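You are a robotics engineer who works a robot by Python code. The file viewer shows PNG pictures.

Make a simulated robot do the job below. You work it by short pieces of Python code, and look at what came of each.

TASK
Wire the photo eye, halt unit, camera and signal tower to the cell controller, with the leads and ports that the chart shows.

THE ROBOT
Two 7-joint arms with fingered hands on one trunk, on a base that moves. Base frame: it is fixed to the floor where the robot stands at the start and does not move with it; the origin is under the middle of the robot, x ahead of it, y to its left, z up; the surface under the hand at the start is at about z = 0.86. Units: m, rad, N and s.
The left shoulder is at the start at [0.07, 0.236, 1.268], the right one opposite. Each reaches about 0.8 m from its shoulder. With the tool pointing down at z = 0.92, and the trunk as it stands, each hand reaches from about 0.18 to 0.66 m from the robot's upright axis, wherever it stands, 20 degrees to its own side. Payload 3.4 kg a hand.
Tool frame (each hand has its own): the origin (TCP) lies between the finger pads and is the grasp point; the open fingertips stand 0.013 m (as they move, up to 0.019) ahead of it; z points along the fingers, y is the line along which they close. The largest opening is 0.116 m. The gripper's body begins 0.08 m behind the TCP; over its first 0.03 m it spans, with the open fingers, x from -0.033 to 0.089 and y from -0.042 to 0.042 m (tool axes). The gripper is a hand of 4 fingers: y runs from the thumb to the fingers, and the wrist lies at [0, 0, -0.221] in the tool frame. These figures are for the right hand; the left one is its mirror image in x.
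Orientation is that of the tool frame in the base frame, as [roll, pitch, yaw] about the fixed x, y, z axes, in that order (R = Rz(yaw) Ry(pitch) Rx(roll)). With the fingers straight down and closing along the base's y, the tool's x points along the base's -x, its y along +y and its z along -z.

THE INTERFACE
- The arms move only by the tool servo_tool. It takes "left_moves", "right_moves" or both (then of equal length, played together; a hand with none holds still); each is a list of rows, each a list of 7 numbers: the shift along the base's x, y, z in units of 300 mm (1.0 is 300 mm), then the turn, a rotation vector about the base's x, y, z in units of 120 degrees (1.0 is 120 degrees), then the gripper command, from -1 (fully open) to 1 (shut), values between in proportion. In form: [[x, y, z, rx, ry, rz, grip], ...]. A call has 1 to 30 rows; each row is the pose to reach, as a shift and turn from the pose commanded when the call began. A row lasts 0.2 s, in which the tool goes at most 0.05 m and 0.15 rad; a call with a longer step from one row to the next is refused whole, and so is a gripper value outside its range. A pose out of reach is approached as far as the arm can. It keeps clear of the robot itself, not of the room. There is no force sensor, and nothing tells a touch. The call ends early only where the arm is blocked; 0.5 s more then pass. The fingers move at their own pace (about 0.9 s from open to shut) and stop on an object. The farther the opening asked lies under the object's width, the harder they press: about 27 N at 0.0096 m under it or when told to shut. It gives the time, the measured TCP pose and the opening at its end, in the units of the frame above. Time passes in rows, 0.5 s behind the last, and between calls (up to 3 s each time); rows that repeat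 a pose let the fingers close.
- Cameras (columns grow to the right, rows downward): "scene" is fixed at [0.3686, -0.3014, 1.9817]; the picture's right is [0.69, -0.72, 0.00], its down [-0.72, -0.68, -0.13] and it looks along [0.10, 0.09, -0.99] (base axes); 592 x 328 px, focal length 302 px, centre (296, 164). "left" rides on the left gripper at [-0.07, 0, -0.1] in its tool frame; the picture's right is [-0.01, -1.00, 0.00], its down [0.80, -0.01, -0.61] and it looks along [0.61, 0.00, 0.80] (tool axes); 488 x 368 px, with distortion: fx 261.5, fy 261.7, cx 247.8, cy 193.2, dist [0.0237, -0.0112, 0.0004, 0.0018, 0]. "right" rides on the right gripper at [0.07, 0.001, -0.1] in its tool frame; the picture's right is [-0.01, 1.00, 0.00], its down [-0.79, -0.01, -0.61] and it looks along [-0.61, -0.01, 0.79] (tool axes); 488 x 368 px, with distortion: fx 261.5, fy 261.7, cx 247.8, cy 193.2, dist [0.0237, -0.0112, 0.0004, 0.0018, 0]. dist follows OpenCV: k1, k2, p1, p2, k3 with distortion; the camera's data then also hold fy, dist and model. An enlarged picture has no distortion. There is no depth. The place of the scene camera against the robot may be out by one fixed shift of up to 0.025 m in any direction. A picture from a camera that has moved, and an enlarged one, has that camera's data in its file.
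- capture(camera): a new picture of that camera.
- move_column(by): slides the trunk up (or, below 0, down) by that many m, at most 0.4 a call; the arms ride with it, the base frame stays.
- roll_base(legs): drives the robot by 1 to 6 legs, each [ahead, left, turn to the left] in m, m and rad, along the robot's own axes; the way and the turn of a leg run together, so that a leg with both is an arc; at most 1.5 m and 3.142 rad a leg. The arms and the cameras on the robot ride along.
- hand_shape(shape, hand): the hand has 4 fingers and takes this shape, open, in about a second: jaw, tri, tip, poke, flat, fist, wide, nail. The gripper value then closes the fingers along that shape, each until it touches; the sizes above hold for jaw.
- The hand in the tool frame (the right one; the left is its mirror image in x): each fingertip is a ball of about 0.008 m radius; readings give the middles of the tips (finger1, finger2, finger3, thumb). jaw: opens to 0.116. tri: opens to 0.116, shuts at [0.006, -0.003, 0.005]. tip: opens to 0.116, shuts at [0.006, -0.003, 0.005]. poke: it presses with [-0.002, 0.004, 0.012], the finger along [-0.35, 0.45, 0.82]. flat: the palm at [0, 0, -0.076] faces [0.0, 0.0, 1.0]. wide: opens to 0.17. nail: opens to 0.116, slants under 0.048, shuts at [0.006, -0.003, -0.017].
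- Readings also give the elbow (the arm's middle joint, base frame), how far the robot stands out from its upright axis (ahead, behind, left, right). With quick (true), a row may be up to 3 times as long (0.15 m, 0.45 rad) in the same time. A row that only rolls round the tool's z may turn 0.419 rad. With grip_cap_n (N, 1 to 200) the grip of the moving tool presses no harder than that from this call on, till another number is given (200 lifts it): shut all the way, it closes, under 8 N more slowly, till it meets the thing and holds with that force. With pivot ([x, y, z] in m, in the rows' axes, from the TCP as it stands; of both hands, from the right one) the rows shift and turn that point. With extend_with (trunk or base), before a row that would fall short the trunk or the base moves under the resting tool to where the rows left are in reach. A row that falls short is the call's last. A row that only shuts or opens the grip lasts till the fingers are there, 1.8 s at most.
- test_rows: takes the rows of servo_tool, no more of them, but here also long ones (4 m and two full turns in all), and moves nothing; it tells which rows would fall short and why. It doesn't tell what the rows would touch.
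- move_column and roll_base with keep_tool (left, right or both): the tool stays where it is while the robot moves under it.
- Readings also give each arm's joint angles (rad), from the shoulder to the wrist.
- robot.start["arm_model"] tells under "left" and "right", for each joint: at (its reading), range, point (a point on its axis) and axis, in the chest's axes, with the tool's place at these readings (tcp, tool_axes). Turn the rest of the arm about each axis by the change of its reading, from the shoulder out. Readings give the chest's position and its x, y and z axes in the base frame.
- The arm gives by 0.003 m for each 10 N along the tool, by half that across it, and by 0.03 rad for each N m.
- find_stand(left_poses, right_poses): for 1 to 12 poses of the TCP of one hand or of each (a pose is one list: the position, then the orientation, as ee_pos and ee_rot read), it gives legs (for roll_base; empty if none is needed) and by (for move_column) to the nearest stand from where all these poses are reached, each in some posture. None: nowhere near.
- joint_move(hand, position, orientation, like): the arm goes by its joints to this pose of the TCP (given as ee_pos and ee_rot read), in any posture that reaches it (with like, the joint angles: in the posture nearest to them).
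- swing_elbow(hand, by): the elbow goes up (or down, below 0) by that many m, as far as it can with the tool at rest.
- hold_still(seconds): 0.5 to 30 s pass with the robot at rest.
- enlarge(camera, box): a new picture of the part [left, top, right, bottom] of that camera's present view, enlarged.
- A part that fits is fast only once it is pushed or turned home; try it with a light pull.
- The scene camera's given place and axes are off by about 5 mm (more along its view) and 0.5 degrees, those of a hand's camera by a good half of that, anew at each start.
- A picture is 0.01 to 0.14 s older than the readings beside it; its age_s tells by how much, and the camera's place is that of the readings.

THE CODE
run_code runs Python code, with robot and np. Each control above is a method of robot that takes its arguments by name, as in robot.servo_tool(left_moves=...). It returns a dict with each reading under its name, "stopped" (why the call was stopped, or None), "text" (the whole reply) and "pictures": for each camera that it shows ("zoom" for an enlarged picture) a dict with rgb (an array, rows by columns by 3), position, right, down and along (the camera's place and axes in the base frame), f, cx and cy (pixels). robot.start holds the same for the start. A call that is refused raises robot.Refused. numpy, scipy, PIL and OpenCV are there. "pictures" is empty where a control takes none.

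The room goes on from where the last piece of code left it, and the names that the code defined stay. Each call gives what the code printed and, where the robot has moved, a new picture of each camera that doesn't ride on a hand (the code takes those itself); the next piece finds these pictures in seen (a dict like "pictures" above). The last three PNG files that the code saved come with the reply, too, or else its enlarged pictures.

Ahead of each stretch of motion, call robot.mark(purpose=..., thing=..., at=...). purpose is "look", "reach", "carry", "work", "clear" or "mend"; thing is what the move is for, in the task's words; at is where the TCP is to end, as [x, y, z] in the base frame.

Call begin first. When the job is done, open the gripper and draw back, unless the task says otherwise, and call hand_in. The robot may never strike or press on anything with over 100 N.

Request:
begin()

```text
The code runs in /workdir/runs/start0.
clock: 0.0
left_ee_pos: [0.5114, 0.0875, 1.1304]
left_ee_rot: [-3.141, -0.002, 3.14]
left_gripper_width: 0.1158
left_shape: jaw
left_fingertips: [[-0.0188, 0.0656, 0.0043], [0.0187, 0.0656, 0.0046], [0.019, -0.0664, 0.005], [-0.0194, -0.0651, 0.0053]]
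left_joint angles: [1.52, 0.41, -1.234, 1.454, -1.66, 1.878, -0.548]
left_elbow: [0.3318, 0.3218, 1.2642]
right_ee_pos: [0.372, -0.3024, 1.1323]
right_ee_rot: [3.14, -0.001, -3.14]
right_gripper_width: 0.1159
right_shape: jaw
right_fingertips: [[0.0189, 0.0659, 0.0055], [-0.0192, 0.0667, 0.0057], [-0.0193, -0.0662, 0.0045], [0.0188, -0.0661, 0.0045]]
right_joint angles: [-0.178, 2.058, 0.321, 2.185, -1.112, 1.389, 2.265]
right_elbow: [0.1231, -0.4744, 1.3967]
trunk travel left (down, up): [-0.775, 0.165]
robot x, y, heading: [0.0012, 0.0022, 0.0]
stands out: [0.606, 0.263, 0.392, 0.552]
chest position: [0.0048, -0.0004, 1.2682]
chest axes: [[1.0, 0.0, -0.0026], [0.0, 1.0, 0.0009], [0.0026, -0.0009, 1.0]]
at 0 s; pictures: scene
```

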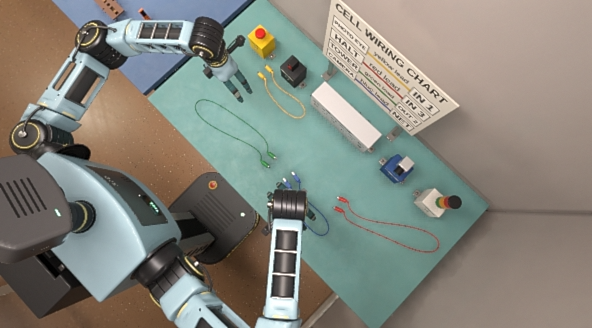

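```python
from PIL import Image
import json
print({k:(v if k not in('pictures','arm_model','text') else '..') for k,v in robot.start.items()})
print(robot.start['arm_model'])
def show(p,name,scale=1):
    im=Image.fromarray(p['rgb'])
    if scale!=1: im=im.resize((int(im.width*scale),int(im.height*scale)),Image.LANCZOS)
    im.save(name)
r=robot.enlarge(camera='scene',box=[310,0,470,140]); print(r['text']); 
z1=r['pictures']['zoom']; print({k:v for k,v in z1.items() if k!='rgb'}, z1['rgb'].shape)
show(z1,'a.png')
r=robot.capture(camera='left'); L0=r['pictures']['left']; show(L0,'b.png',2)
r=robot.capture(camera='right'); R0=r['pictures']['right']; show(R0,'c.png',2)
print({k:v for k,v in L0.items() if k!='rgb'})
print({k:v for k,v in R0.items() if k!='rgb'})
```

```text
{'stopped': None, 'text': '..', 'clock': 0.0, 'left_ee_pos': [0.5114, 0.0875, 1.1304], 'left_ee_rot': [-3.141, -0.002, 3.14], 'left_gripper_width': 0.1158, 'left_shape': 'jaw', 'left_fingertips': [[-0.0188, 0.0656, 0.0043], [0.0187, 0.0656, 0.0046], [0.019, -0.0664, 0.005], [-0.0194, -0.0651, 0.0053]], 'left_joint angles': [1.52, 0.41, -1.234, 1.454, -1.66, 1.878, -0.548], 'left_elbow': [0.3318, 0.3218, 1.2642], 'right_ee_pos': [0.372, -0.3024, 1.1323], 'right_ee_rot': [3.14, -0.001, -3.14], 'right_gripper_width': 0.1159, 'right_shape': 'jaw', 'right_fingertips': [[0.0189, 0.0659, 0.0055], [-0.0192, 0.0667, 0.0057], [-0.0193, -0.0662, 0.0045], [0.0188, -0.0661, 0.0045]], 'right_joint angles': [-0.178, 2.058, 0.321, 2.185, -1.112, 1.389, 2.265], 'right_elbow': [0.1231, -0.4744, 1.3967], 'trunk travel left (down, up)': [-0.775, 0.165], 'robot x, y, heading': [0.0012, 0.0022, 0.0], 'stands out': [0.606, 0.263, 0.392, 0.552], 'chest position': [0.0048, -0.0004, 1.2682], 'chest axes': [[1.0, 0.0, -0.0026], [0.0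, 1.0, 0.0009], [0.0026, -0.0009, 1.0]], 'pictures': '..', 'arm_model': '..'}
{'left': {'at': [1.51983, 0.40963, -1.23412, 1.45351, -1.65928, 1.87797, -0.54873], 'range': [[-1.15192, 2.96706], [-0.40143, 2.56563], [-2.56563, 2.56563], [0.03491, 2.51327], [-2.86234, 2.86234], [-2.00713, 2.00713], [-3.00197, 3.00197]], 'point': [[0.0667, 0.1703, 0.0001], [0.0667, 0.2372, 0.0001], [0.1419, 0.2699, -0.0036], [0.3285, 0.3213, -0.0032], [0.4014, 0.2566, 0.0241], [0.5038, 0.0888, 0.0871], [0.504, 0.0888, 0.0321]], 'axis': [[0.0, -1.0, 0.0009], [0.0484, 0.0009, 0.9988], [-0.9162, -0.3983, 0.0448], [0.0857, -0.3039, -0.9488], [-0.496, 0.8129, -0.3052], [0.8531, 0.5217, 0.0032], [-0.0043, 0.0009, 1.0]], 'slides': [False, False, False, False, False, False, False], 'tcp': [0.5047, 0.0886, -0.1343], 'tool_axes': [[-1.0, 0.0, -0.0043], [0.0, 1.0, -0.0009], [0.0043, -0.0009, -1.0]]}, 'right': {'at': [-0.17855, 2.05705, 0.32062, 2.1848, -1.11177, 1.38998, 2.26579], 'range': [[-1.15192, 2.96706], [-0.40143, 2.56563], [-2.56563, 2.56563], [0.03491, 2.51327], [-2.86234, 2.86234], [-2.00713, 2.00713], [-3.00197, 3.00197]], 'point': [[0.0667, -0.1681, 0.0004], [0.0667, -0.235, 0.0005], [0.0734, -0.3075, 0.0383], [0.1173, -0.4725, 0.1296], [0.2089, -0.4296, 0.125], [0.365, -0.2996, 0.0884], [0.3652, -0.2997, 0.0334]], 'axis': [[0.0, -1.0, 0.0009], [-0.9846, 0.0002, 0.1751], [0.0818, -0.8837, 0.4608], [-0.1634, 0.4442, 0.8809], [0.7565, 0.6296, -0.1772], [-0.6402, 0.7682, -0.0032], [0.0042, -0.0007, -1.0]], 'slides': [False, False, False, False, False, False, False], 'tcp': [0.3659, -0.2998, -0.133], 'tool_axes': [[-1.0, 0.0002, -0.0042], [0.0002, 1.0, -0.0007], [0.0042, -0.0007, -1.0]]}}
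2.34 times; it has an f, cx and cy of its own
{'position': array([ 0.3686, -0.3014,  1.9817]), 'right': array([ 0.6905, -0.7234,  0.    ]), 'down': array([-0.7168, -0.6842, -0.1346]), 'along': array([ 0.0974,  0.093 , -0.9909]), 'f': 708.4, 'cx': 75.8, 'cy': 384.2, 'age_s': 0.098} (328, 592, 3)
{'position': array([0.5801, 0.0861, 1.2307]), 'right': array([ 9.5e-03, -1.0e+00, -6.0e-04]), 'down': array([-0.7944, -0.0078,  0.6074]), 'along': array([-0.6074, -0.0053, -0.7944]), 'f': 261.5, 'cx': 247.8, 'cy': 193.2, 'fy': 261.7, 'dist': array([ 0.0237, -0.0112,  0.0004,  0.0018,  0.    ]), 'model': 'radial', 'age_s': 0.101}
{'position': array([ 0.3006, -0.2997,  1.2329]), 'right': array([7.7e-03, 1.0e+00, 7.0e-04]), 'down': array([ 0.7959, -0.0066,  0.6054]), 'along': array([ 0.6054, -0.0041, -0.7959]), 'f': 261.5, 'cx': 247.8, 'cy': 193.2, 'fy': 261.7, 'dist': array([ 0.0237, -0.0112,  0.0004,  0.0018,  0.    ]), 'model': 'radial', 'age_s': 0.125}
at 0 s; pictures: a.png, b.png, c.png
```

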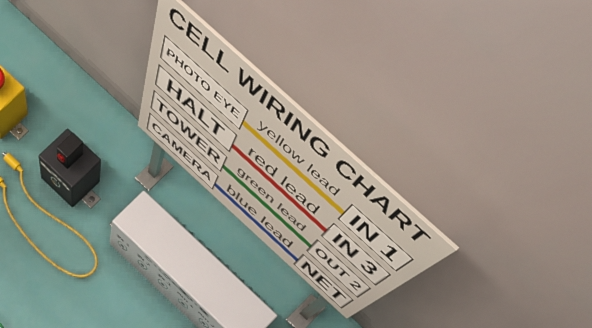

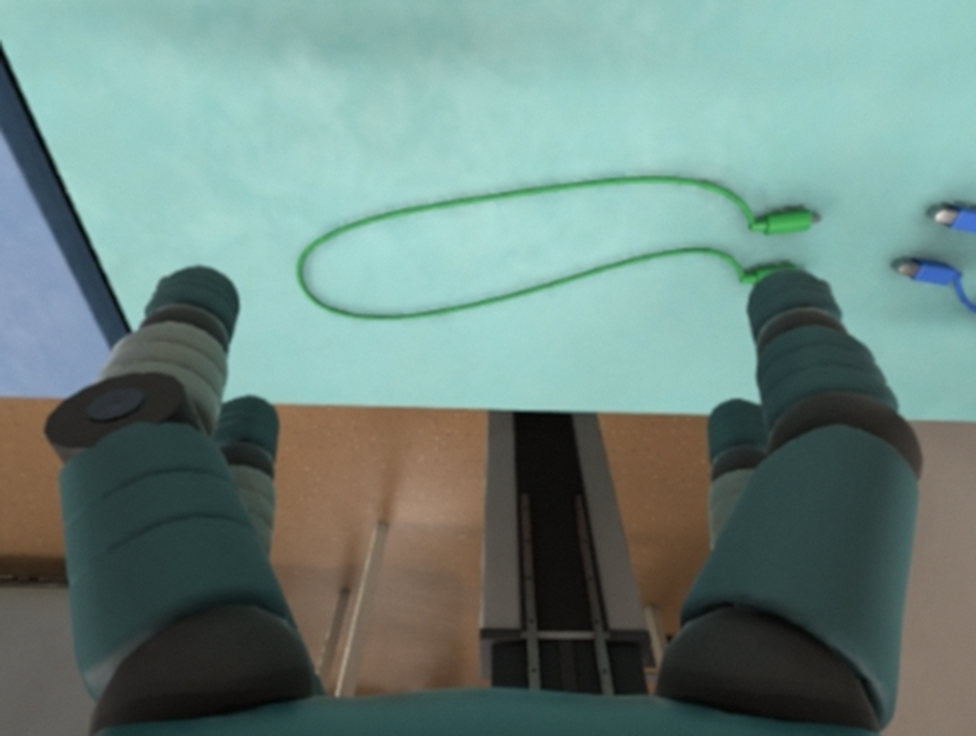

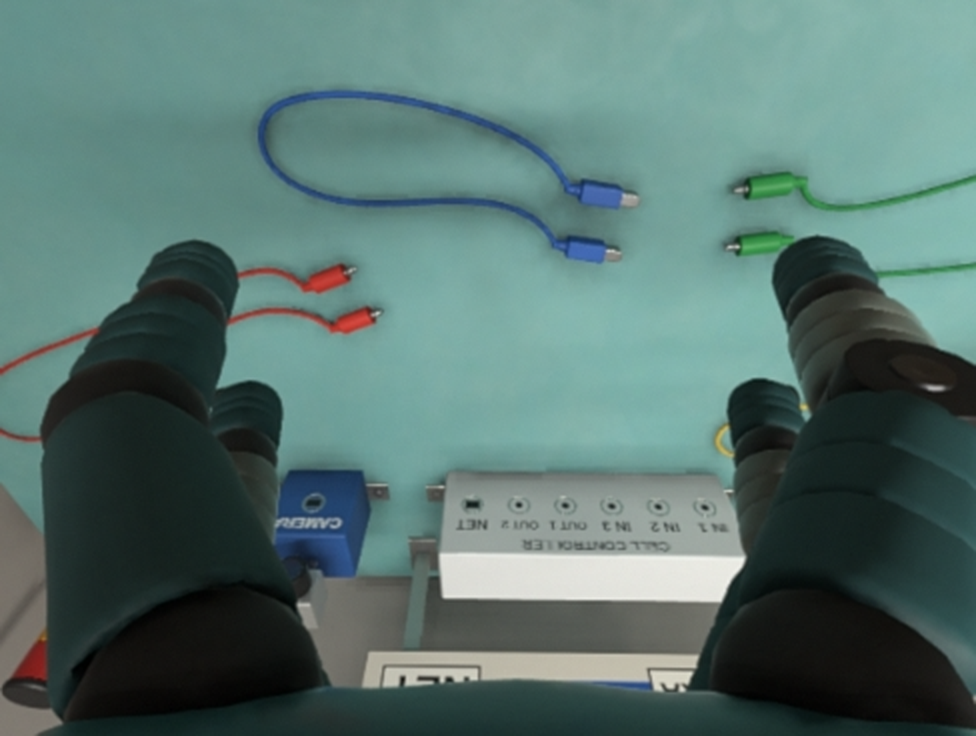

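```python
def zoom(cam,box,name=None,scale=1):
    r=robot.enlarge(camera=cam,box=box); z=r['pictures']['zoom']
    if name: show(z,name,scale)
    return z
zA=zoom('scene',[225,15,345,125],'a.png',2)
zB=zoom('scene',[360,130,480,230],'b.png',2)
zC=zoom('right',[200,220,390,310],'c.png',2)
```

```text
at 0 s; pictures: a.png, b.png, c.png
```

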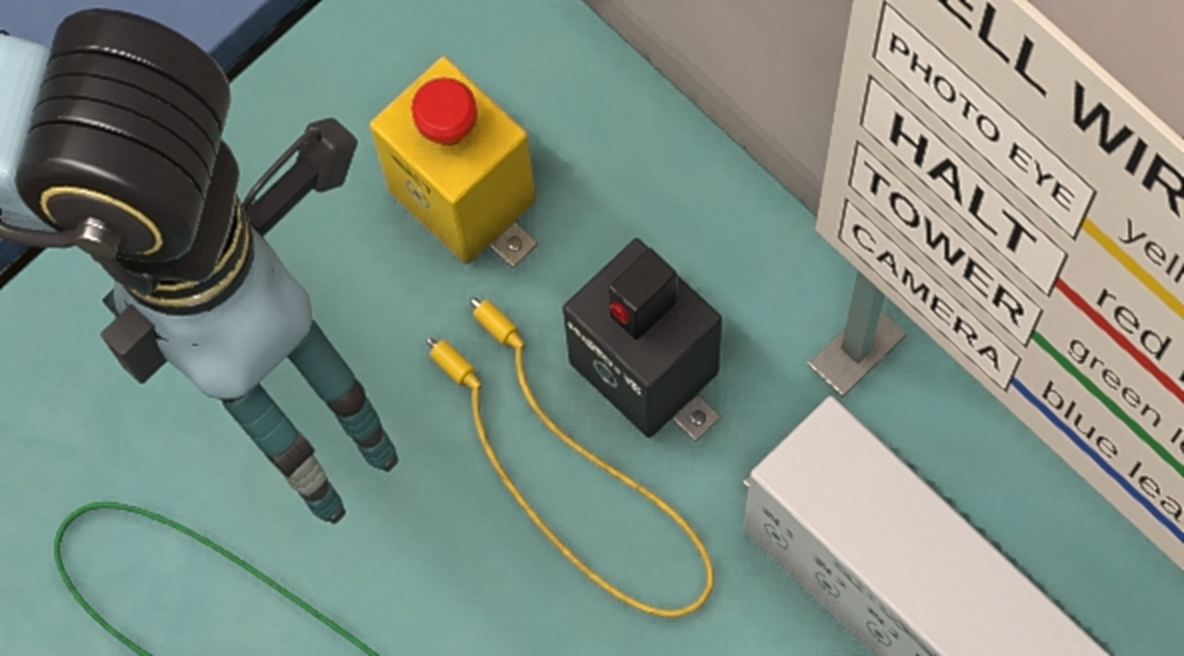

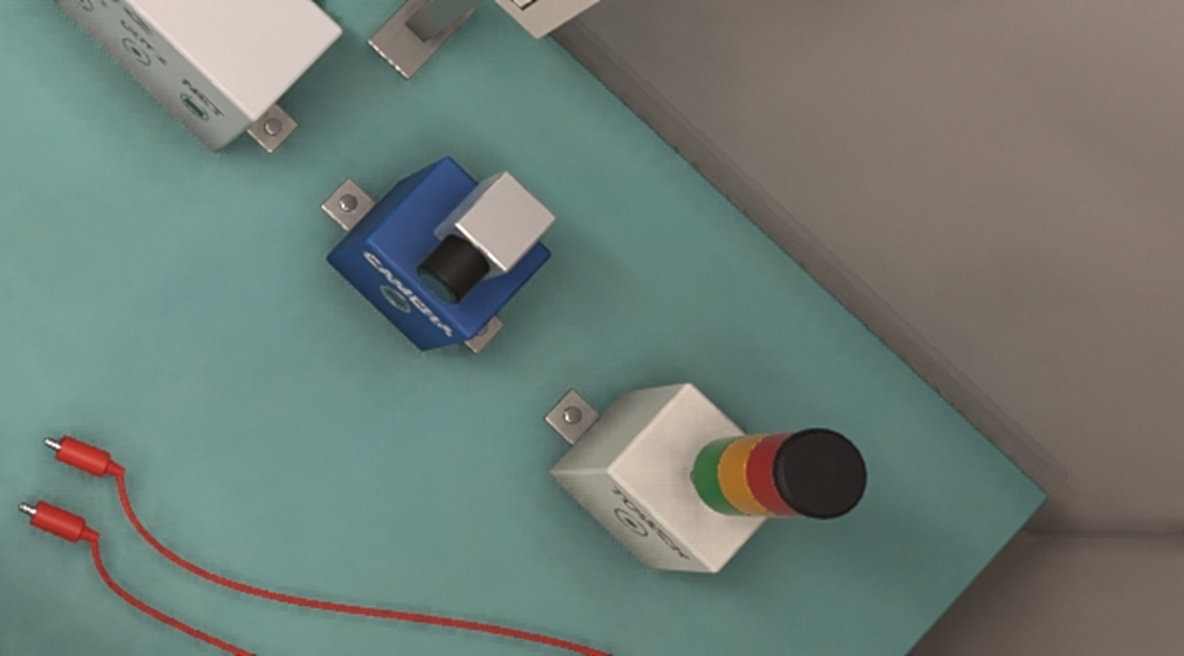

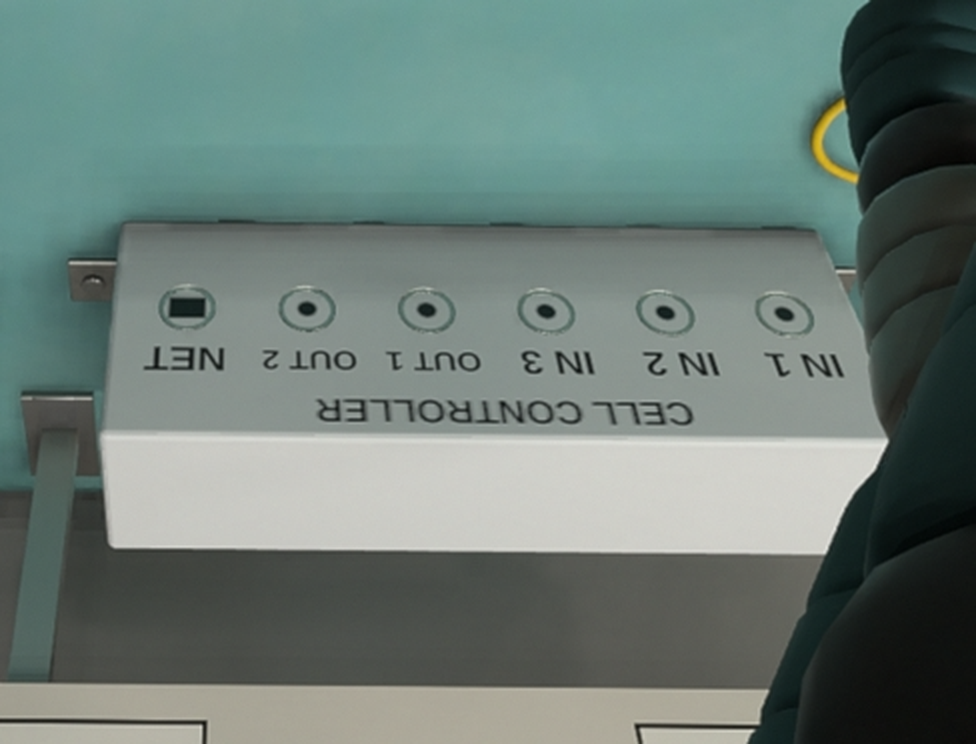

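```python
zD=zoom('right',[260,75,420,145],'a.png',2)
zE=zoom('right',[125,115,205,175],'b.png',2)
zF=zoom('right',[125,225,245,315],'c.png',2)
```

```text
at 0 s; pictures: a.png, b.png, c.png
```

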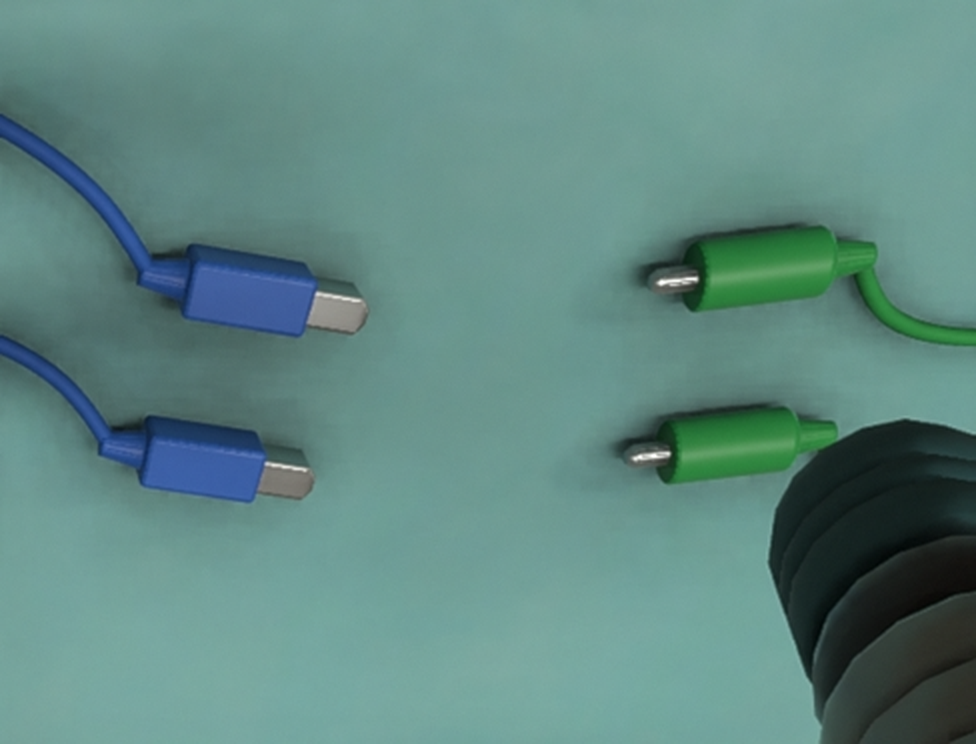

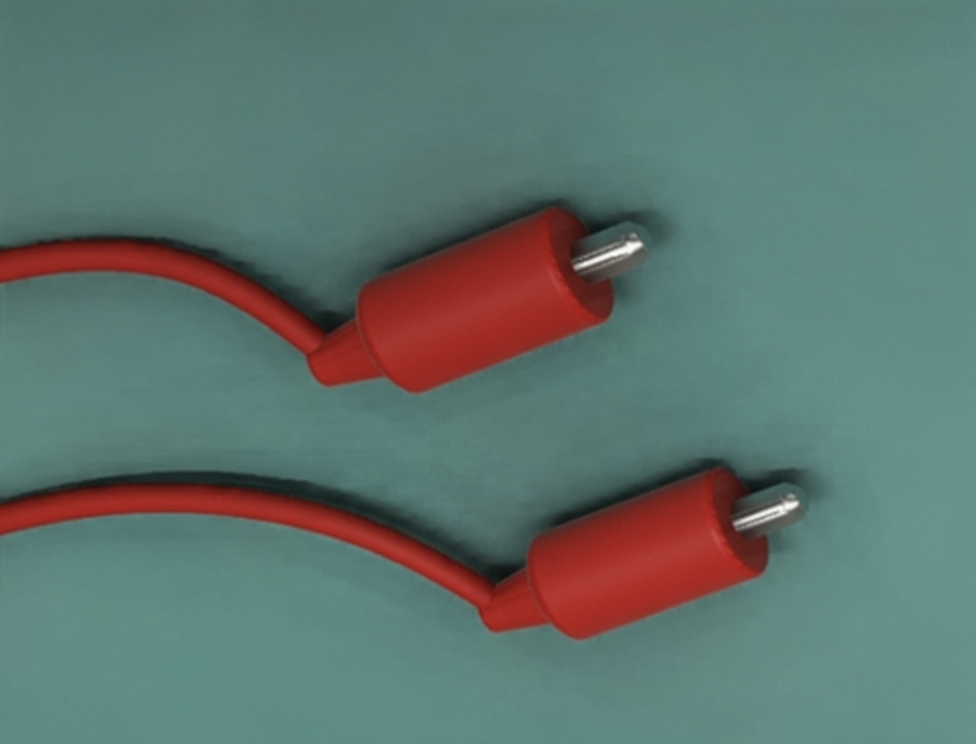

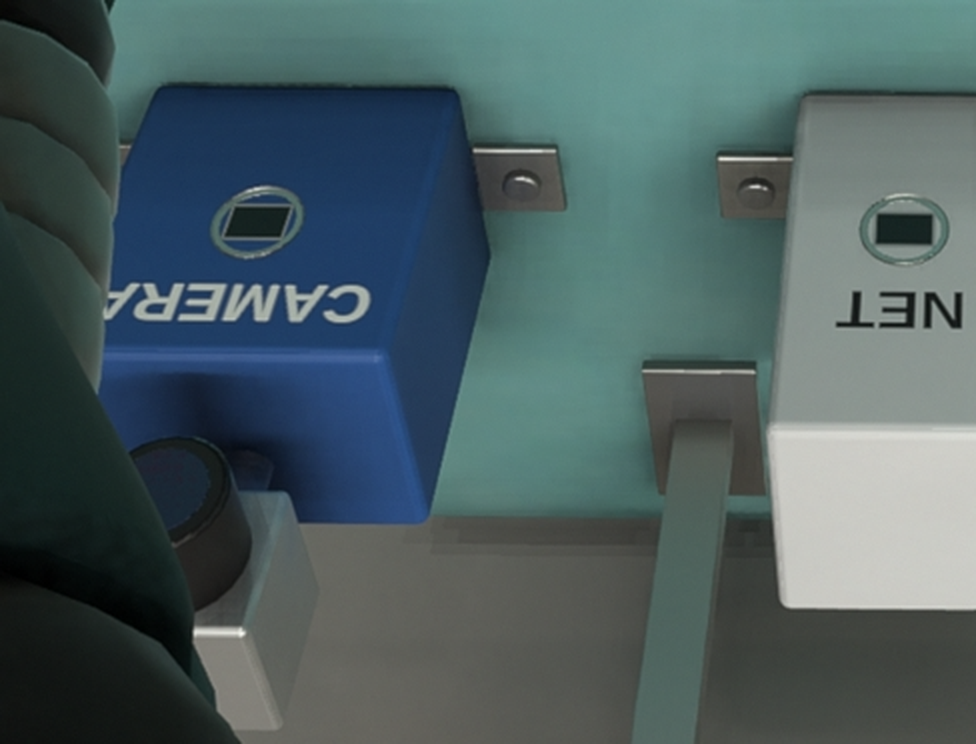

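```python
import cv2
from scipy.spatial.transform import Rotation as Rot
np.set_printoptions(precision=4,suppress=True,linewidth=150)
def ray(p,u,v):
    if p.get('dist') is not None and np.any(p['dist']):
        K=np.array([[p['f'],0,p['cx']],[0,p.get('fy',p['f']),p['cy']],[0,0,1]])
        x,y=cv2.undistortPoints(np.array([[[u,v]]],float),K,np.array(p['dist']))[0,0]
    else:
        x=(u-p['cx'])/p['f']; y=(v-p['cy'])/p.get('fy',p['f'])
    d=np.array(p['along'])+x*np.array(p['right'])+y*np.array(p['down'])
    return np.array(p['position']),d/np.linalg.norm(d)
def hit(p,u,v,z,s=2):
    o,d=ray(p,u/s,v/s); return o+d*(z-o[2])/d[2]
def hitx(p,u,v,x,s=2):
    o,d=ray(p,u/s,v/s); return o+d*(x-o[0])/d[0]
def tri(obs,s=2):
    A=np.zeros((3,3));b=np.zeros(3);rs=[]
    for p,u,v in obs:
        o,d=ray(p,u/s,v/s); M=np.eye(3)-np.outer(d,d); A+=M;b+=M@o; rs.append((o,M))
    X=np.linalg.solve(A,b)
    return X,[float(np.linalg.norm(M@(X-o))) for o,M in rs]
def proj(p,X,s=2):
    d=np.array(X)-p['position']; z=d@p['along']; x=d@p['right']/z; y=d@p['down']/z
    if p.get('dist') is not None and np.any(p['dist']):
        k1,k2,p1,p2,k3=p['dist']; r2=x*x+y*y; k=1+k1*r2+k2*r2*r2
        x,y=x*k+2*p1*x*y+p2*(r2+2*x*x), y*k+p1*(r2+2*y*y)+2*p2*x*y
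    return np.array([p['f']*x+p['cx'],p.get('fy',p['f'])*y+p['cy']])*s
zG=zoom('left',[360,85,488,165],'a.png',2)
zH=zoom('scene',[240,135,350,215],'b.png',2)
zI=zoom('scene',[300,70,410,160],'c.png',2)
for z in (zD,zG,zH,zI): print({k:v for k,v in z.items() if k!='rgb'})
```

```text
{'position': array([ 0.3006, -0.2997,  1.2329]), 'right': array([0.0077, 1.    , 0.0007]), 'down': array([ 0.7959, -0.0066,  0.6054]), 'along': array([ 0.6054, -0.0041, -0.7959]), 'f': 807.4, 'cx': -37.4, 'cy': 441.3, 'age_s': 0.125}
{'position': array([0.5801, 0.0861, 1.2307]), 'right': array([ 0.0095, -1.    , -0.0006]), 'down': array([-0.7944, -0.0078,  0.6074]), 'along': array([-0.6074, -0.0053, -0.7944]), 'f': 1020.1, 'cx': -433.8, 'cy': 449.7, 'age_s': 0.101}
{'position': array([ 0.3686, -0.3014,  1.9817]), 'right': array([ 0.6905, -0.7234,  0.    ]), 'down': array([-0.7168, -0.6842, -0.1346]), 'along': array([ 0.0974,  0.093 , -0.9909]), 'f': 1239.7, 'cx': 300.1, 'cy': 118.9, 'age_s': 0.098}
{'position': array([ 0.3686, -0.3014,  1.9817]), 'right': array([ 0.6905, -0.7234,  0.    ]), 'down': array([-0.7168, -0.6842, -0.1346]), 'along': array([ 0.0974,  0.093 , -0.9909]), 'f': 1102.0, 'cx': 81.0, 'cy': 342.6, 'age_s': 0.098}
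at 0 s; pictures: a.png, b.png, c.png
```

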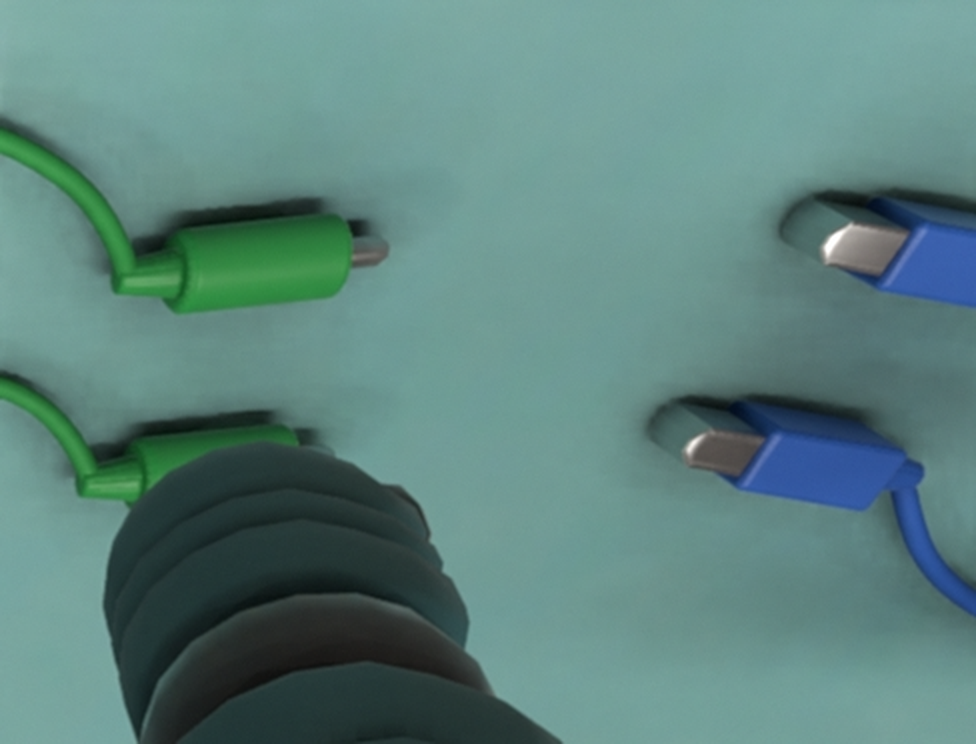

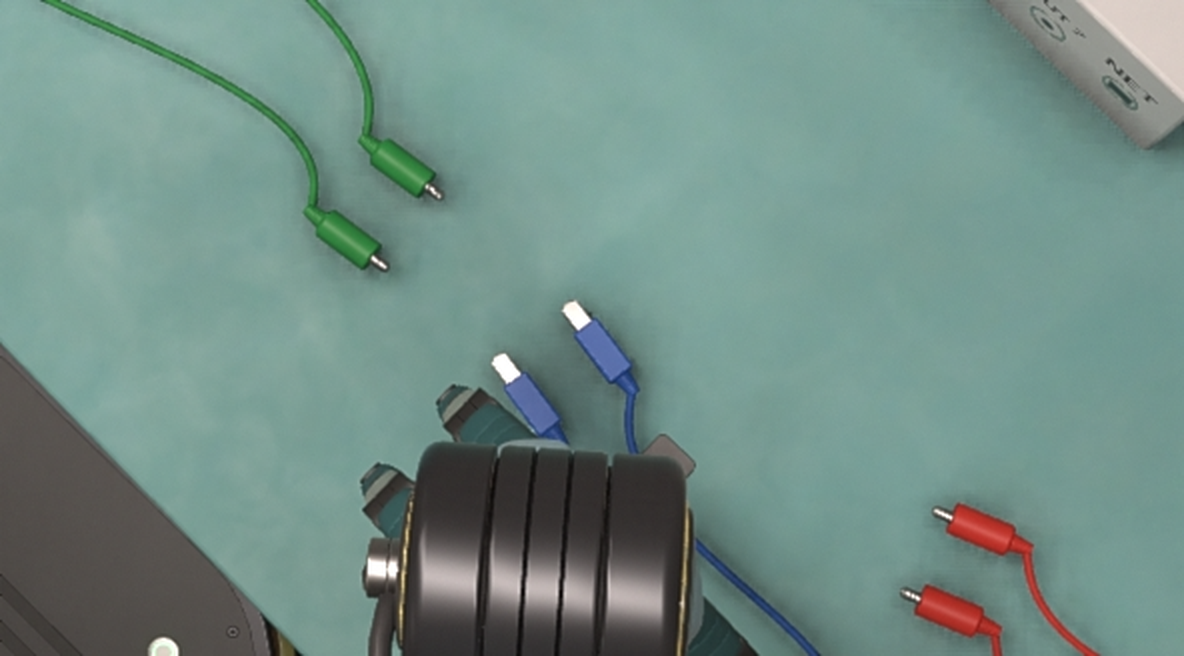

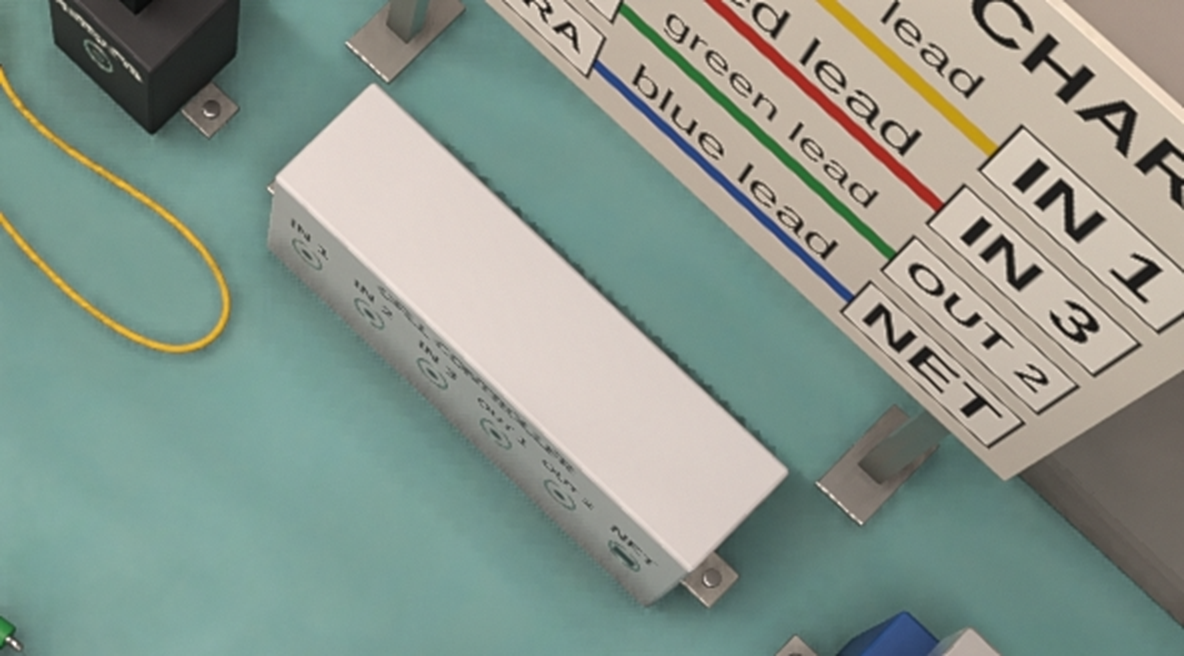

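```python
print('G2 tip', tri([(zD,623,454),(zG,389,249)]), tri([(zD,623,454),(zG,389,249),(zH,442,197)]))
print('G2 boot', tri([(zD,836,432),(zG,115,278)]))
print('B1 tip', tri([(zD,364,320),(zG,687,452)]))
print('B2 tip', tri([(zD,311,485),(zG,824,250)]))
print('B1 front top corner near', tri([(zD,316,283),(zG,738,488)]))
print('B1 front top corner far', tri([(zD,303,334),(zG,771,435)]))
print('B1 rear top corner near', tri([(zD,196,267),(zG,866,507)]))
print('B1 rear top corner far', tri([(zD,183,319),(zG,906,458)]))
for n,u,v in [('G2tip',442,197),('G2boot',362,140),('G1tip',389,269),('G1boot',307,209),('B1',498,357),('B2',569,304),('Rfar',933,511),('Rnear',901,592)]:
    print(n,hit(zH,u,v,0.868))
for n,u,v in [('G2tip',623,454),('G2boot',836,432),('G1tip',648,280),('G1boot',876,252),('B1',366,312),('B2',313,478)]:
    print(n,hit(zD,u,v,0.868))
print(hit(zE,806,498,0.868),hit(zE,650,240,0.868))
ports_c={'NET':(187,307),'OUT2':(307,309),'OUT1':(426,310),'IN3':(546,312),'IN2':(665,313),'IN1':(784,314)}
ports_i={'NET':(624,555),'OUT2':(560,494),'OUT1':(496,434),'IN3':(432,374),'IN2':(369,315),'IN1':(307,255)}
for k in ports_c: print(k,tri([(zC,*ports_c[k]),(zI,*ports_i[k])]))
```

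```text
G2 tip (array([ 0.4522, -0.138 ,  0.8712]), [0.0015266806359564176, 0.001526680635956457]) (array([ 0.4486, -0.1363,  0.872 ]), [0.0023357655493084135, 0.005527369432259867, 0.007823432885076307])
G2 boot (array([ 0.4468, -0.0904,  0.8721]), [0.0014717652305083837, 0.0014717652305082354])
B1 tip (array([ 0.4176, -0.2048,  0.8776]), [0.0005781587230204485, 0.0005781587230204687])
B2 tip (array([ 0.4558, -0.211 ,  0.8774]), [0.0004939500298291906, 0.0004939500298291612])
B1 front top corner near (array([ 0.4101, -0.2169,  0.8781]), [0.0013373006431915044, 0.001337300643191538])
B1 front top corner far (array([ 0.4209, -0.218 ,  0.878 ]), [0.0011111682859341885, 0.0011111682859340896])
B1 rear top corner near (array([ 0.4065, -0.243 ,  0.8782]), [0.0012902739670491517, 0.0012902739670490723])
B1 rear top corner far (array([ 0.4171, -0.2448,  0.8788]), [0.0010036394336202569, 0.001003639433620201])
G2tip [ 0.442 -0.132  0.868]
G2boot [ 0.4356 -0.0873  0.868 ]
G1tip [ 0.4018 -0.1376  0.868 ]
G1boot [ 0.3957 -0.0915  0.868 ]
B1 [ 0.4071 -0.201   0.868 ]
B2 [ 0.4465 -0.2075  0.868 ]
Rfar [ 0.4916 -0.3894  0.868 ]
Rnear [ 0.4554 -0.4034  0.868 ]
G2tip [ 0.4523 -0.1357  0.868 ]
G2boot [ 0.4473 -0.0871  0.868 ]
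G1tip [ 0.412  -0.1404  0.868 ]
G1boot [ 0.4064 -0.092   0.868 ]
B1 [ 0.4185 -0.2017  0.868 ]
B2 [ 0.4577 -0.2081  0.868 ]
[ 0.5024 -0.3904  0.868 ] [ 0.4666 -0.4046  0.868 ]
NET (array([ 0.6769, -0.3224,  0.916 ]), [0.0012658871924370423, 0.0012658871924370715])
OUT2 (array([ 0.678 , -0.2794,  0.9163]), [0.0016546674145098477, 0.0016546674145098117])
OUT1 (array([ 0.6788, -0.2366,  0.9161]), [0.0021895442263627878, 0.0021895442263628255])
IN3 (array([ 0.6796, -0.1933,  0.9164]), [0.0027054464575475543, 0.0027054464575475717])
IN2 (array([ 0.6807, -0.1503,  0.916 ]), [0.0031471712106538627, 0.0031471712106537044])
IN1 (array([ 0.6827, -0.1067,  0.9148]), [0.00353417361463043, 0.003534173614630325])
at 0 s; pictures: none, as the robot has not moved
```

```python
S0=robot.capture(camera='scene')['pictures']['scene']; show(S0,'a.png',3)
ZT=0.862
sh=np.array([0.009,-0.003,0.0])
print('edge',hit(L0,300,403,ZT),hit(L0,950,419,ZT),hit(L0,60,180,ZT))
for n,u,v in [('Yfar tip',474,300),('Yfar boot',520,346),('Ynear tip',429,340),('Ynear boot',476,387),('Yloop',700,600)]:
    print(n,hit(zA,u,v,0.868)+sh)
print('halt port',hit(zA,417,194,0.916)+sh,'eye port',hit(zA,605,374,0.916)+sh)
print('halt bottom',hit(zA,467,262,ZT)+sh,'eye bottom',hit(zA,649,436,ZT)+sh,hit(zA,570,358,ZT)+sh)
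for z in (0.95,0.96,0.97,0.98):
    print(z,'halt top',hit(zA,456,200,z)+sh,hit(zA,371,126,z)+sh,'eye top',hit(zA,644,378,z)+sh,hit(zA,563,305,z)+sh)
print('cam port',hit(zB,395,299,0.916)+sh,tri([(zB,395,299),(zF,257,222)]),'tower port',hit(zB,631,522,0.916)+sh)
print('cam bottom',hit(zB,328,258,ZT)+sh,hit(zB,424,350,ZT)+sh,'tower bottom',hit(zB,552,471,ZT)+sh,hit(zB,652,567,ZT)+sh)
print('ctrl top',tri([(zC,101,432),(zI,688,572)]),tri([(zC,110,547),(zI,788,471)]), 'bottom',tri([(zC,122,223),(zI,647,605)]),tri([(zC,817,230),(zI,268,241)]))
print('cam top',tri([(zF,384,352),(zB,370,240)]))
for n,u,v in [('Rfar tip',44,441),('Rfar boot',123,473),('Rnear tip',19,507),('Rnear boot',98,539)]:
    print(n,hit(zB,u,v,0.868)+sh)
print('table corner',hit(zB,1047,495,ZT)+sh)
```

```text
edge [0.2775 0.2612 0.862 ] [ 0.2649 -0.3328  0.862 ] [0.4713 0.381  0.862 ]
Yfar tip [0.6846 0.1543 0.868 ]
Yfar boot [0.6827 0.1105 0.868 ]
Ynear tip [0.6448 0.1562 0.868 ]
Ynear boot [0.643  0.1116 0.868 ]
Yloop [ 0.64   -0.0913  0.868 ]
halt port [0.6969 0.2098 0.916 ] eye port [0.6929 0.0417 0.916 ]
halt bottom [0.702  0.1785 0.862 ] eye bottom [0.6982 0.0093 0.862 ] [0.701  0.0834 0.862 ]
0.95 halt top [0.7004 0.1735 0.95  ] [0.6988 0.245  0.95  ] eye top [0.6972 0.012  0.95  ] [0.6969 0.0794 0.95  ]
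0.96 halt top [0.6972 0.1688 0.96  ] [0.6957 0.2396 0.96  ] eye top [0.6941 0.0089 0.96  ] [0.6938 0.0757 0.96  ]
0.97 halt top [0.6941 0.1642 0.97  ] [0.6926 0.2343 0.97  ] eye top [0.691  0.0059 0.97  ] [0.6907 0.0719 0.97  ]
0.98 halt top [0.691  0.1596 0.98  ] [0.6895 0.229  0.98  ] eye top [0.6879 0.0028 0.98  ] [0.6876 0.0682 0.98  ]
cam port [ 0.682  -0.4735  0.916 ] (array([ 0.6733, -0.4697,  0.9159]), [0.0008191096230631084, 0.0008191096230632018]) tower port [ 0.6791 -0.6427  0.916 ]
cam bottom [ 0.6887 -0.439   0.862 ] [ 0.687 -0.513  0.862] tower bottom [ 0.6854 -0.6095  0.862 ] [ 0.6835 -0.6844  0.862 ]
ctrl top (array([ 0.6765, -0.3485,  0.968 ]), [0.0012641266102894932, 0.0012641266102895521]) (array([ 0.7453, -0.3504,  0.9672]), [0.0012867358928728139, 0.0012867358928727185]) bottom (array([ 0.6778, -0.3488,  0.8745]), [0.0010443587118945377, 0.0010443587118946478]) (array([ 0.6876, -0.0784,  0.8695]), [0.003656450250883752, 0.0036564502508838106])
cam top (array([ 0.6786, -0.4348,  0.9474]), [0.0006802256077415005, 0.0006802256077416459])
Rfar tip [ 0.5005 -0.3919  0.868 ]
Rfar boot [ 0.5179 -0.4357  0.868 ]
Rnear tip [ 0.4641 -0.4065  0.868 ]
Rnear boot [ 0.4814 -0.4501  0.868 ]
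table corner [ 0.8664 -0.8185  0.862 ]
at 0 s; pictures: a.png
```

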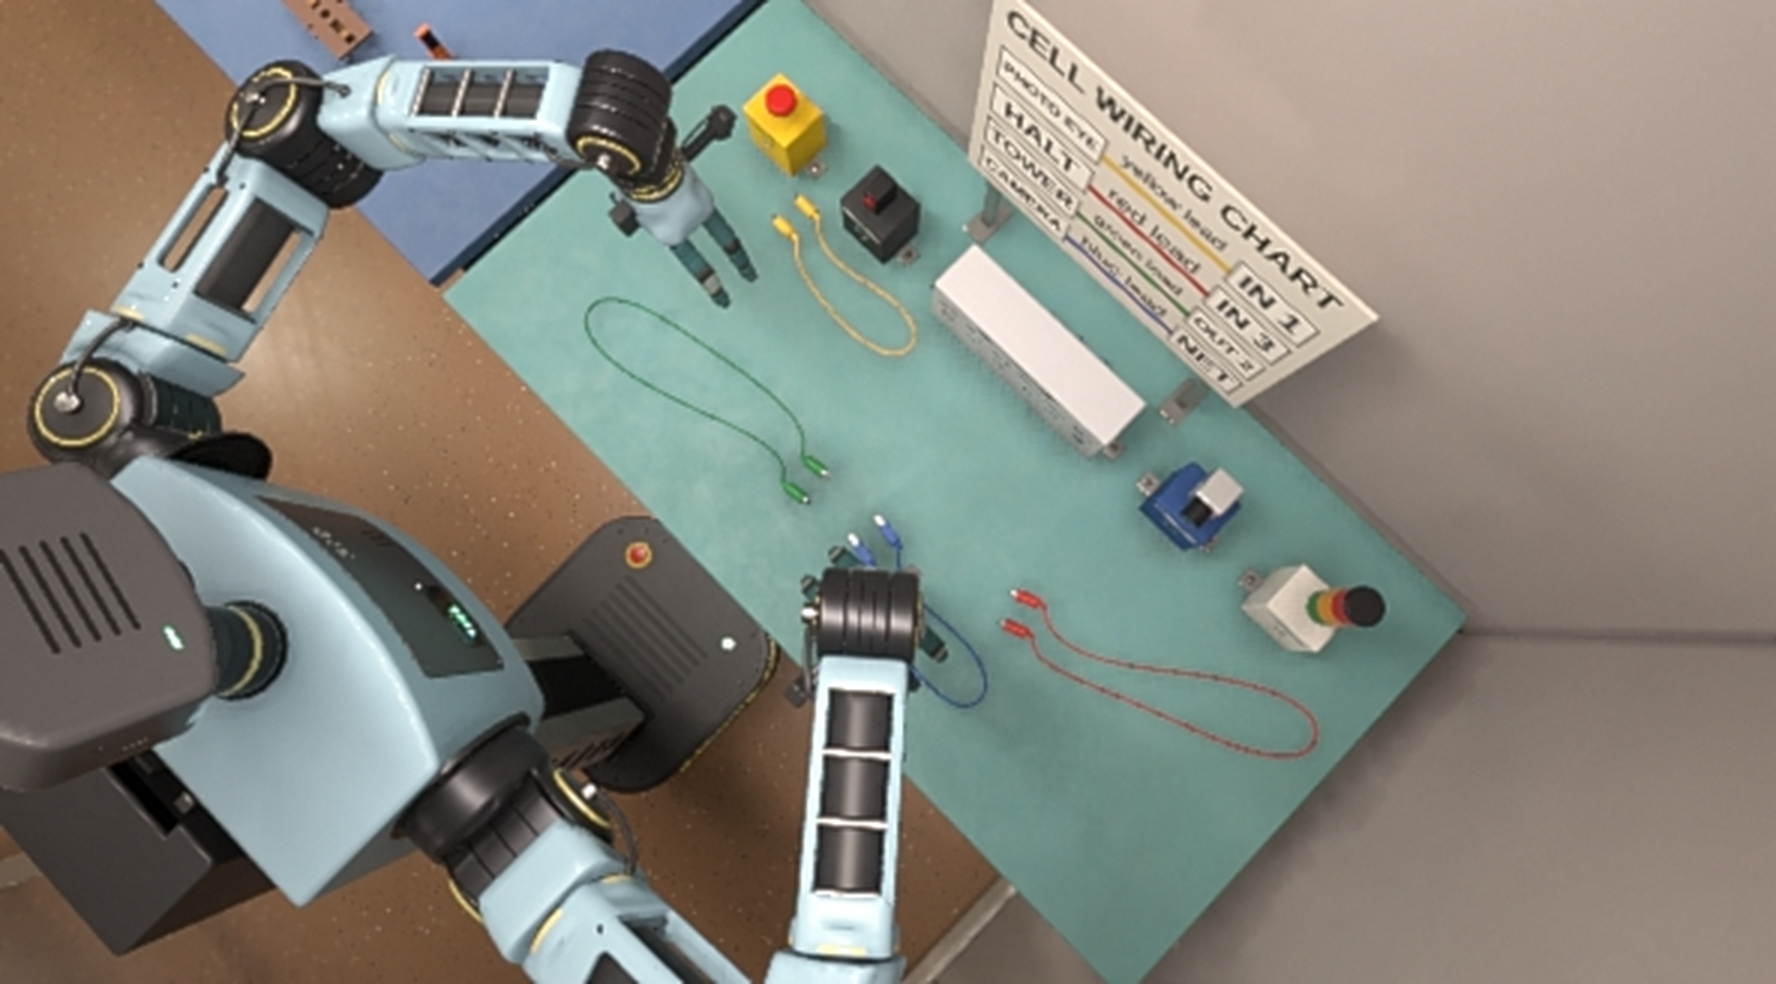

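```python
robot.mark(purpose='reach',thing='yellow lead',at=[0.645,0.13,0.872])
r=robot.hand_shape(shape='tip',hand='right'); print(r['text'])
R1=robot.capture(camera='right')['pictures']['right']; show(R1,'a.png',2)
zoom('scene',[250,170,340,240],'b.png',2)
```

```text
clock: 0.9
left_ee_pos: [0.5113, 0.0879, 1.1309]
left_ee_rot: [3.141, -0.002, 3.14]
left_gripper_width: 0.1158
left_shape: jaw
left_fingertips: [[-0.0188, 0.0656, 0.0043], [0.0187, 0.0656, 0.0046], [0.019, -0.0664, 0.005], [-0.0194, -0.0651, 0.0053]]
left_joint angles: [1.52, 0.41, -1.234, 1.452, -1.658, 1.88, -0.55]
left_elbow: [0.3335, 0.32, 1.2661]
right_ee_pos: [0.372, -0.2998, 1.1334]
right_ee_rot: [3.14, -0.001, -3.14]
right_gripper_width: 0.1159
right_shape: tip
right_fingertips: [[0.0189, 0.0659, 0.0055], [-0.0192, 0.0667, 0.0057], [-0.0193, -0.0662, 0.0045], [0.0188, -0.0661, 0.0045]]
right_joint angles: [-0.18, 2.059, 0.323, 2.183, -1.108, 1.389, 2.265]
right_elbow: [0.1204, -0.4714, 1.3991]
trunk travel left (down, up): [-0.775, 0.165]
robot x, y, heading: [0.0012, 0.0022, 0.0]
stands out: [0.606, 0.263, 0.392, 0.552]
chest position: [0.0048, -0.0004, 1.2682]
chest axes: [[1.0, 0.0, -0.0026], [0.0, 1.0, 0.0009], [0.0026, -0.0009, 1.0]]
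at 1 s; pictures: scene, a.png, b.png
```

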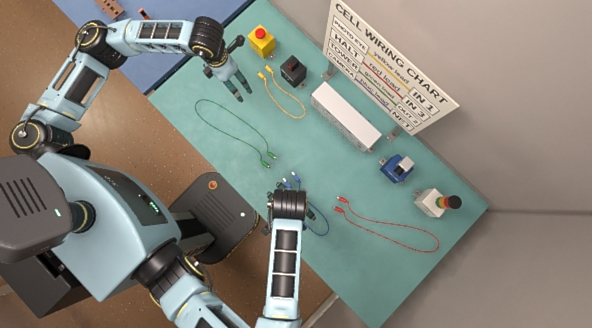

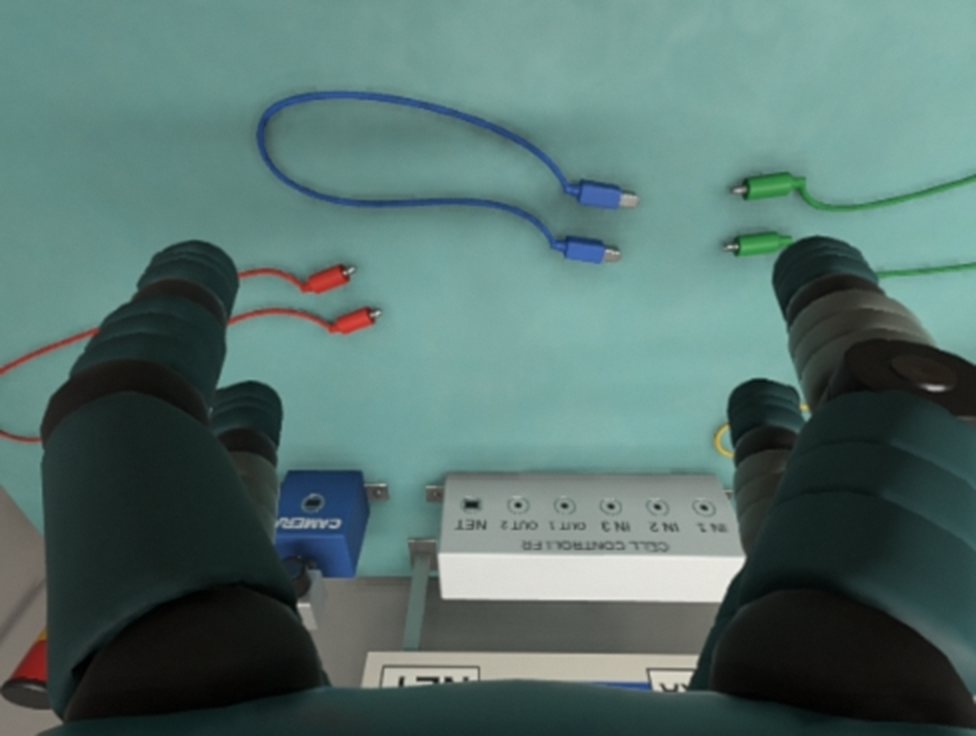

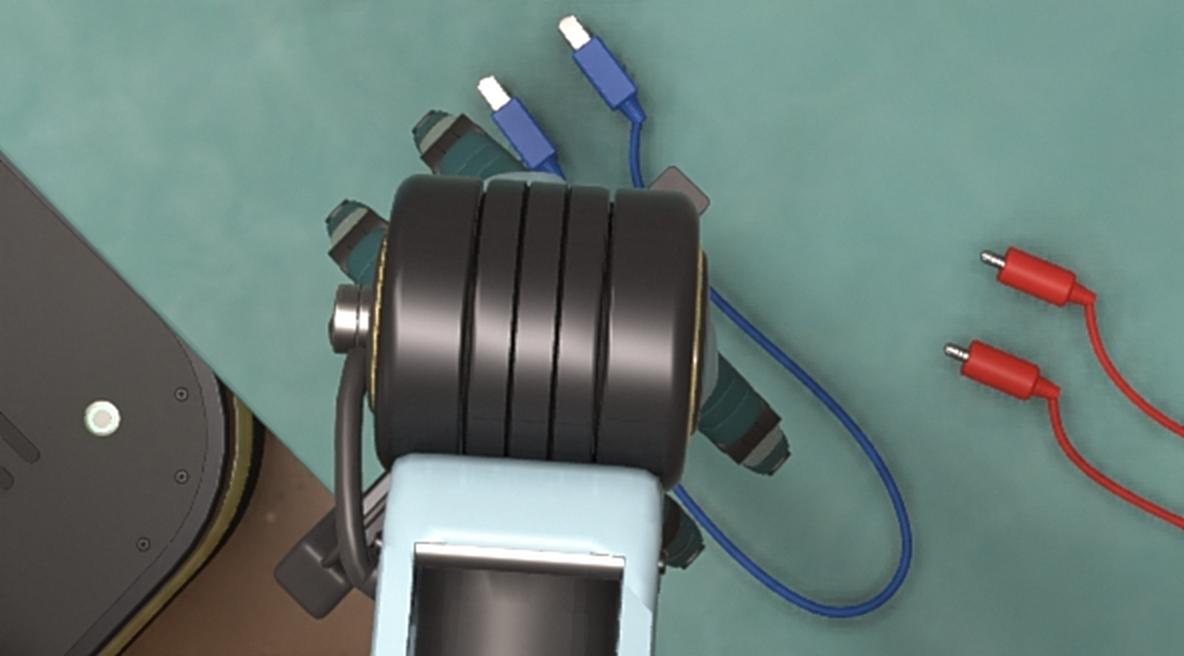

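```python
r=robot.servo_tool(right_moves=[[0,0,0,0,0,0,0.5]]); print(r['text'])
R1=robot.capture(camera='right')['pictures']['right']; show(R1,'a.png',2)
zoom('scene',[250,170,340,240],'b.png',2)
```

```text
clock: 3.8
left_ee_pos: [0.5112, 0.0879, 1.1309]
left_ee_rot: [3.141, -0.002, 3.14]
left_gripper_width: 0.1158
left_shape: jaw
left_fingertips: [[-0.0188, 0.0656, 0.0043], [0.0187, 0.0656, 0.0046], [0.019, -0.0664, 0.005], [-0.0194, -0.0651, 0.0053]]
left_joint angles: [1.52, 0.41, -1.234, 1.452, -1.658, 1.88, -0.55]
left_elbow: [0.3335, 0.32, 1.2661]
right_ee_pos: [0.3694, -0.3013, 1.1334]
right_ee_rot: [3.14, -0.001, -3.14]
right_gripper_width: 0.0279
right_shape: tip
right_fingertips: [[0.0192, 0.0225, 0.0048], [-0.0196, 0.0218, 0.005], [-0.0182, -0.022, 0.0048], [0.0194, -0.0231, 0.0045]]
right_joint angles: [-0.175, 2.056, 0.321, 2.19, -1.11, 1.391, 2.269]
right_elbow: [0.1193, -0.4741, 1.3964]
right joints allow a turn about the tool's z of: [1.047, -5.236]
trunk travel left (down, up): [-0.775, 0.165]
robot x, y, heading: [0.0012, 0.0022, 0.0]
stands out: [0.606, 0.263, 0.392, 0.552]
chest position: [0.0047, -0.0004, 1.2682]
chest axes: [[1.0, 0.0, -0.0026], [0.0, 1.0, 0.0009], [0.0026, -0.0009, 1.0]]
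at 4 s; pictures: scene, a.png, b.png
```

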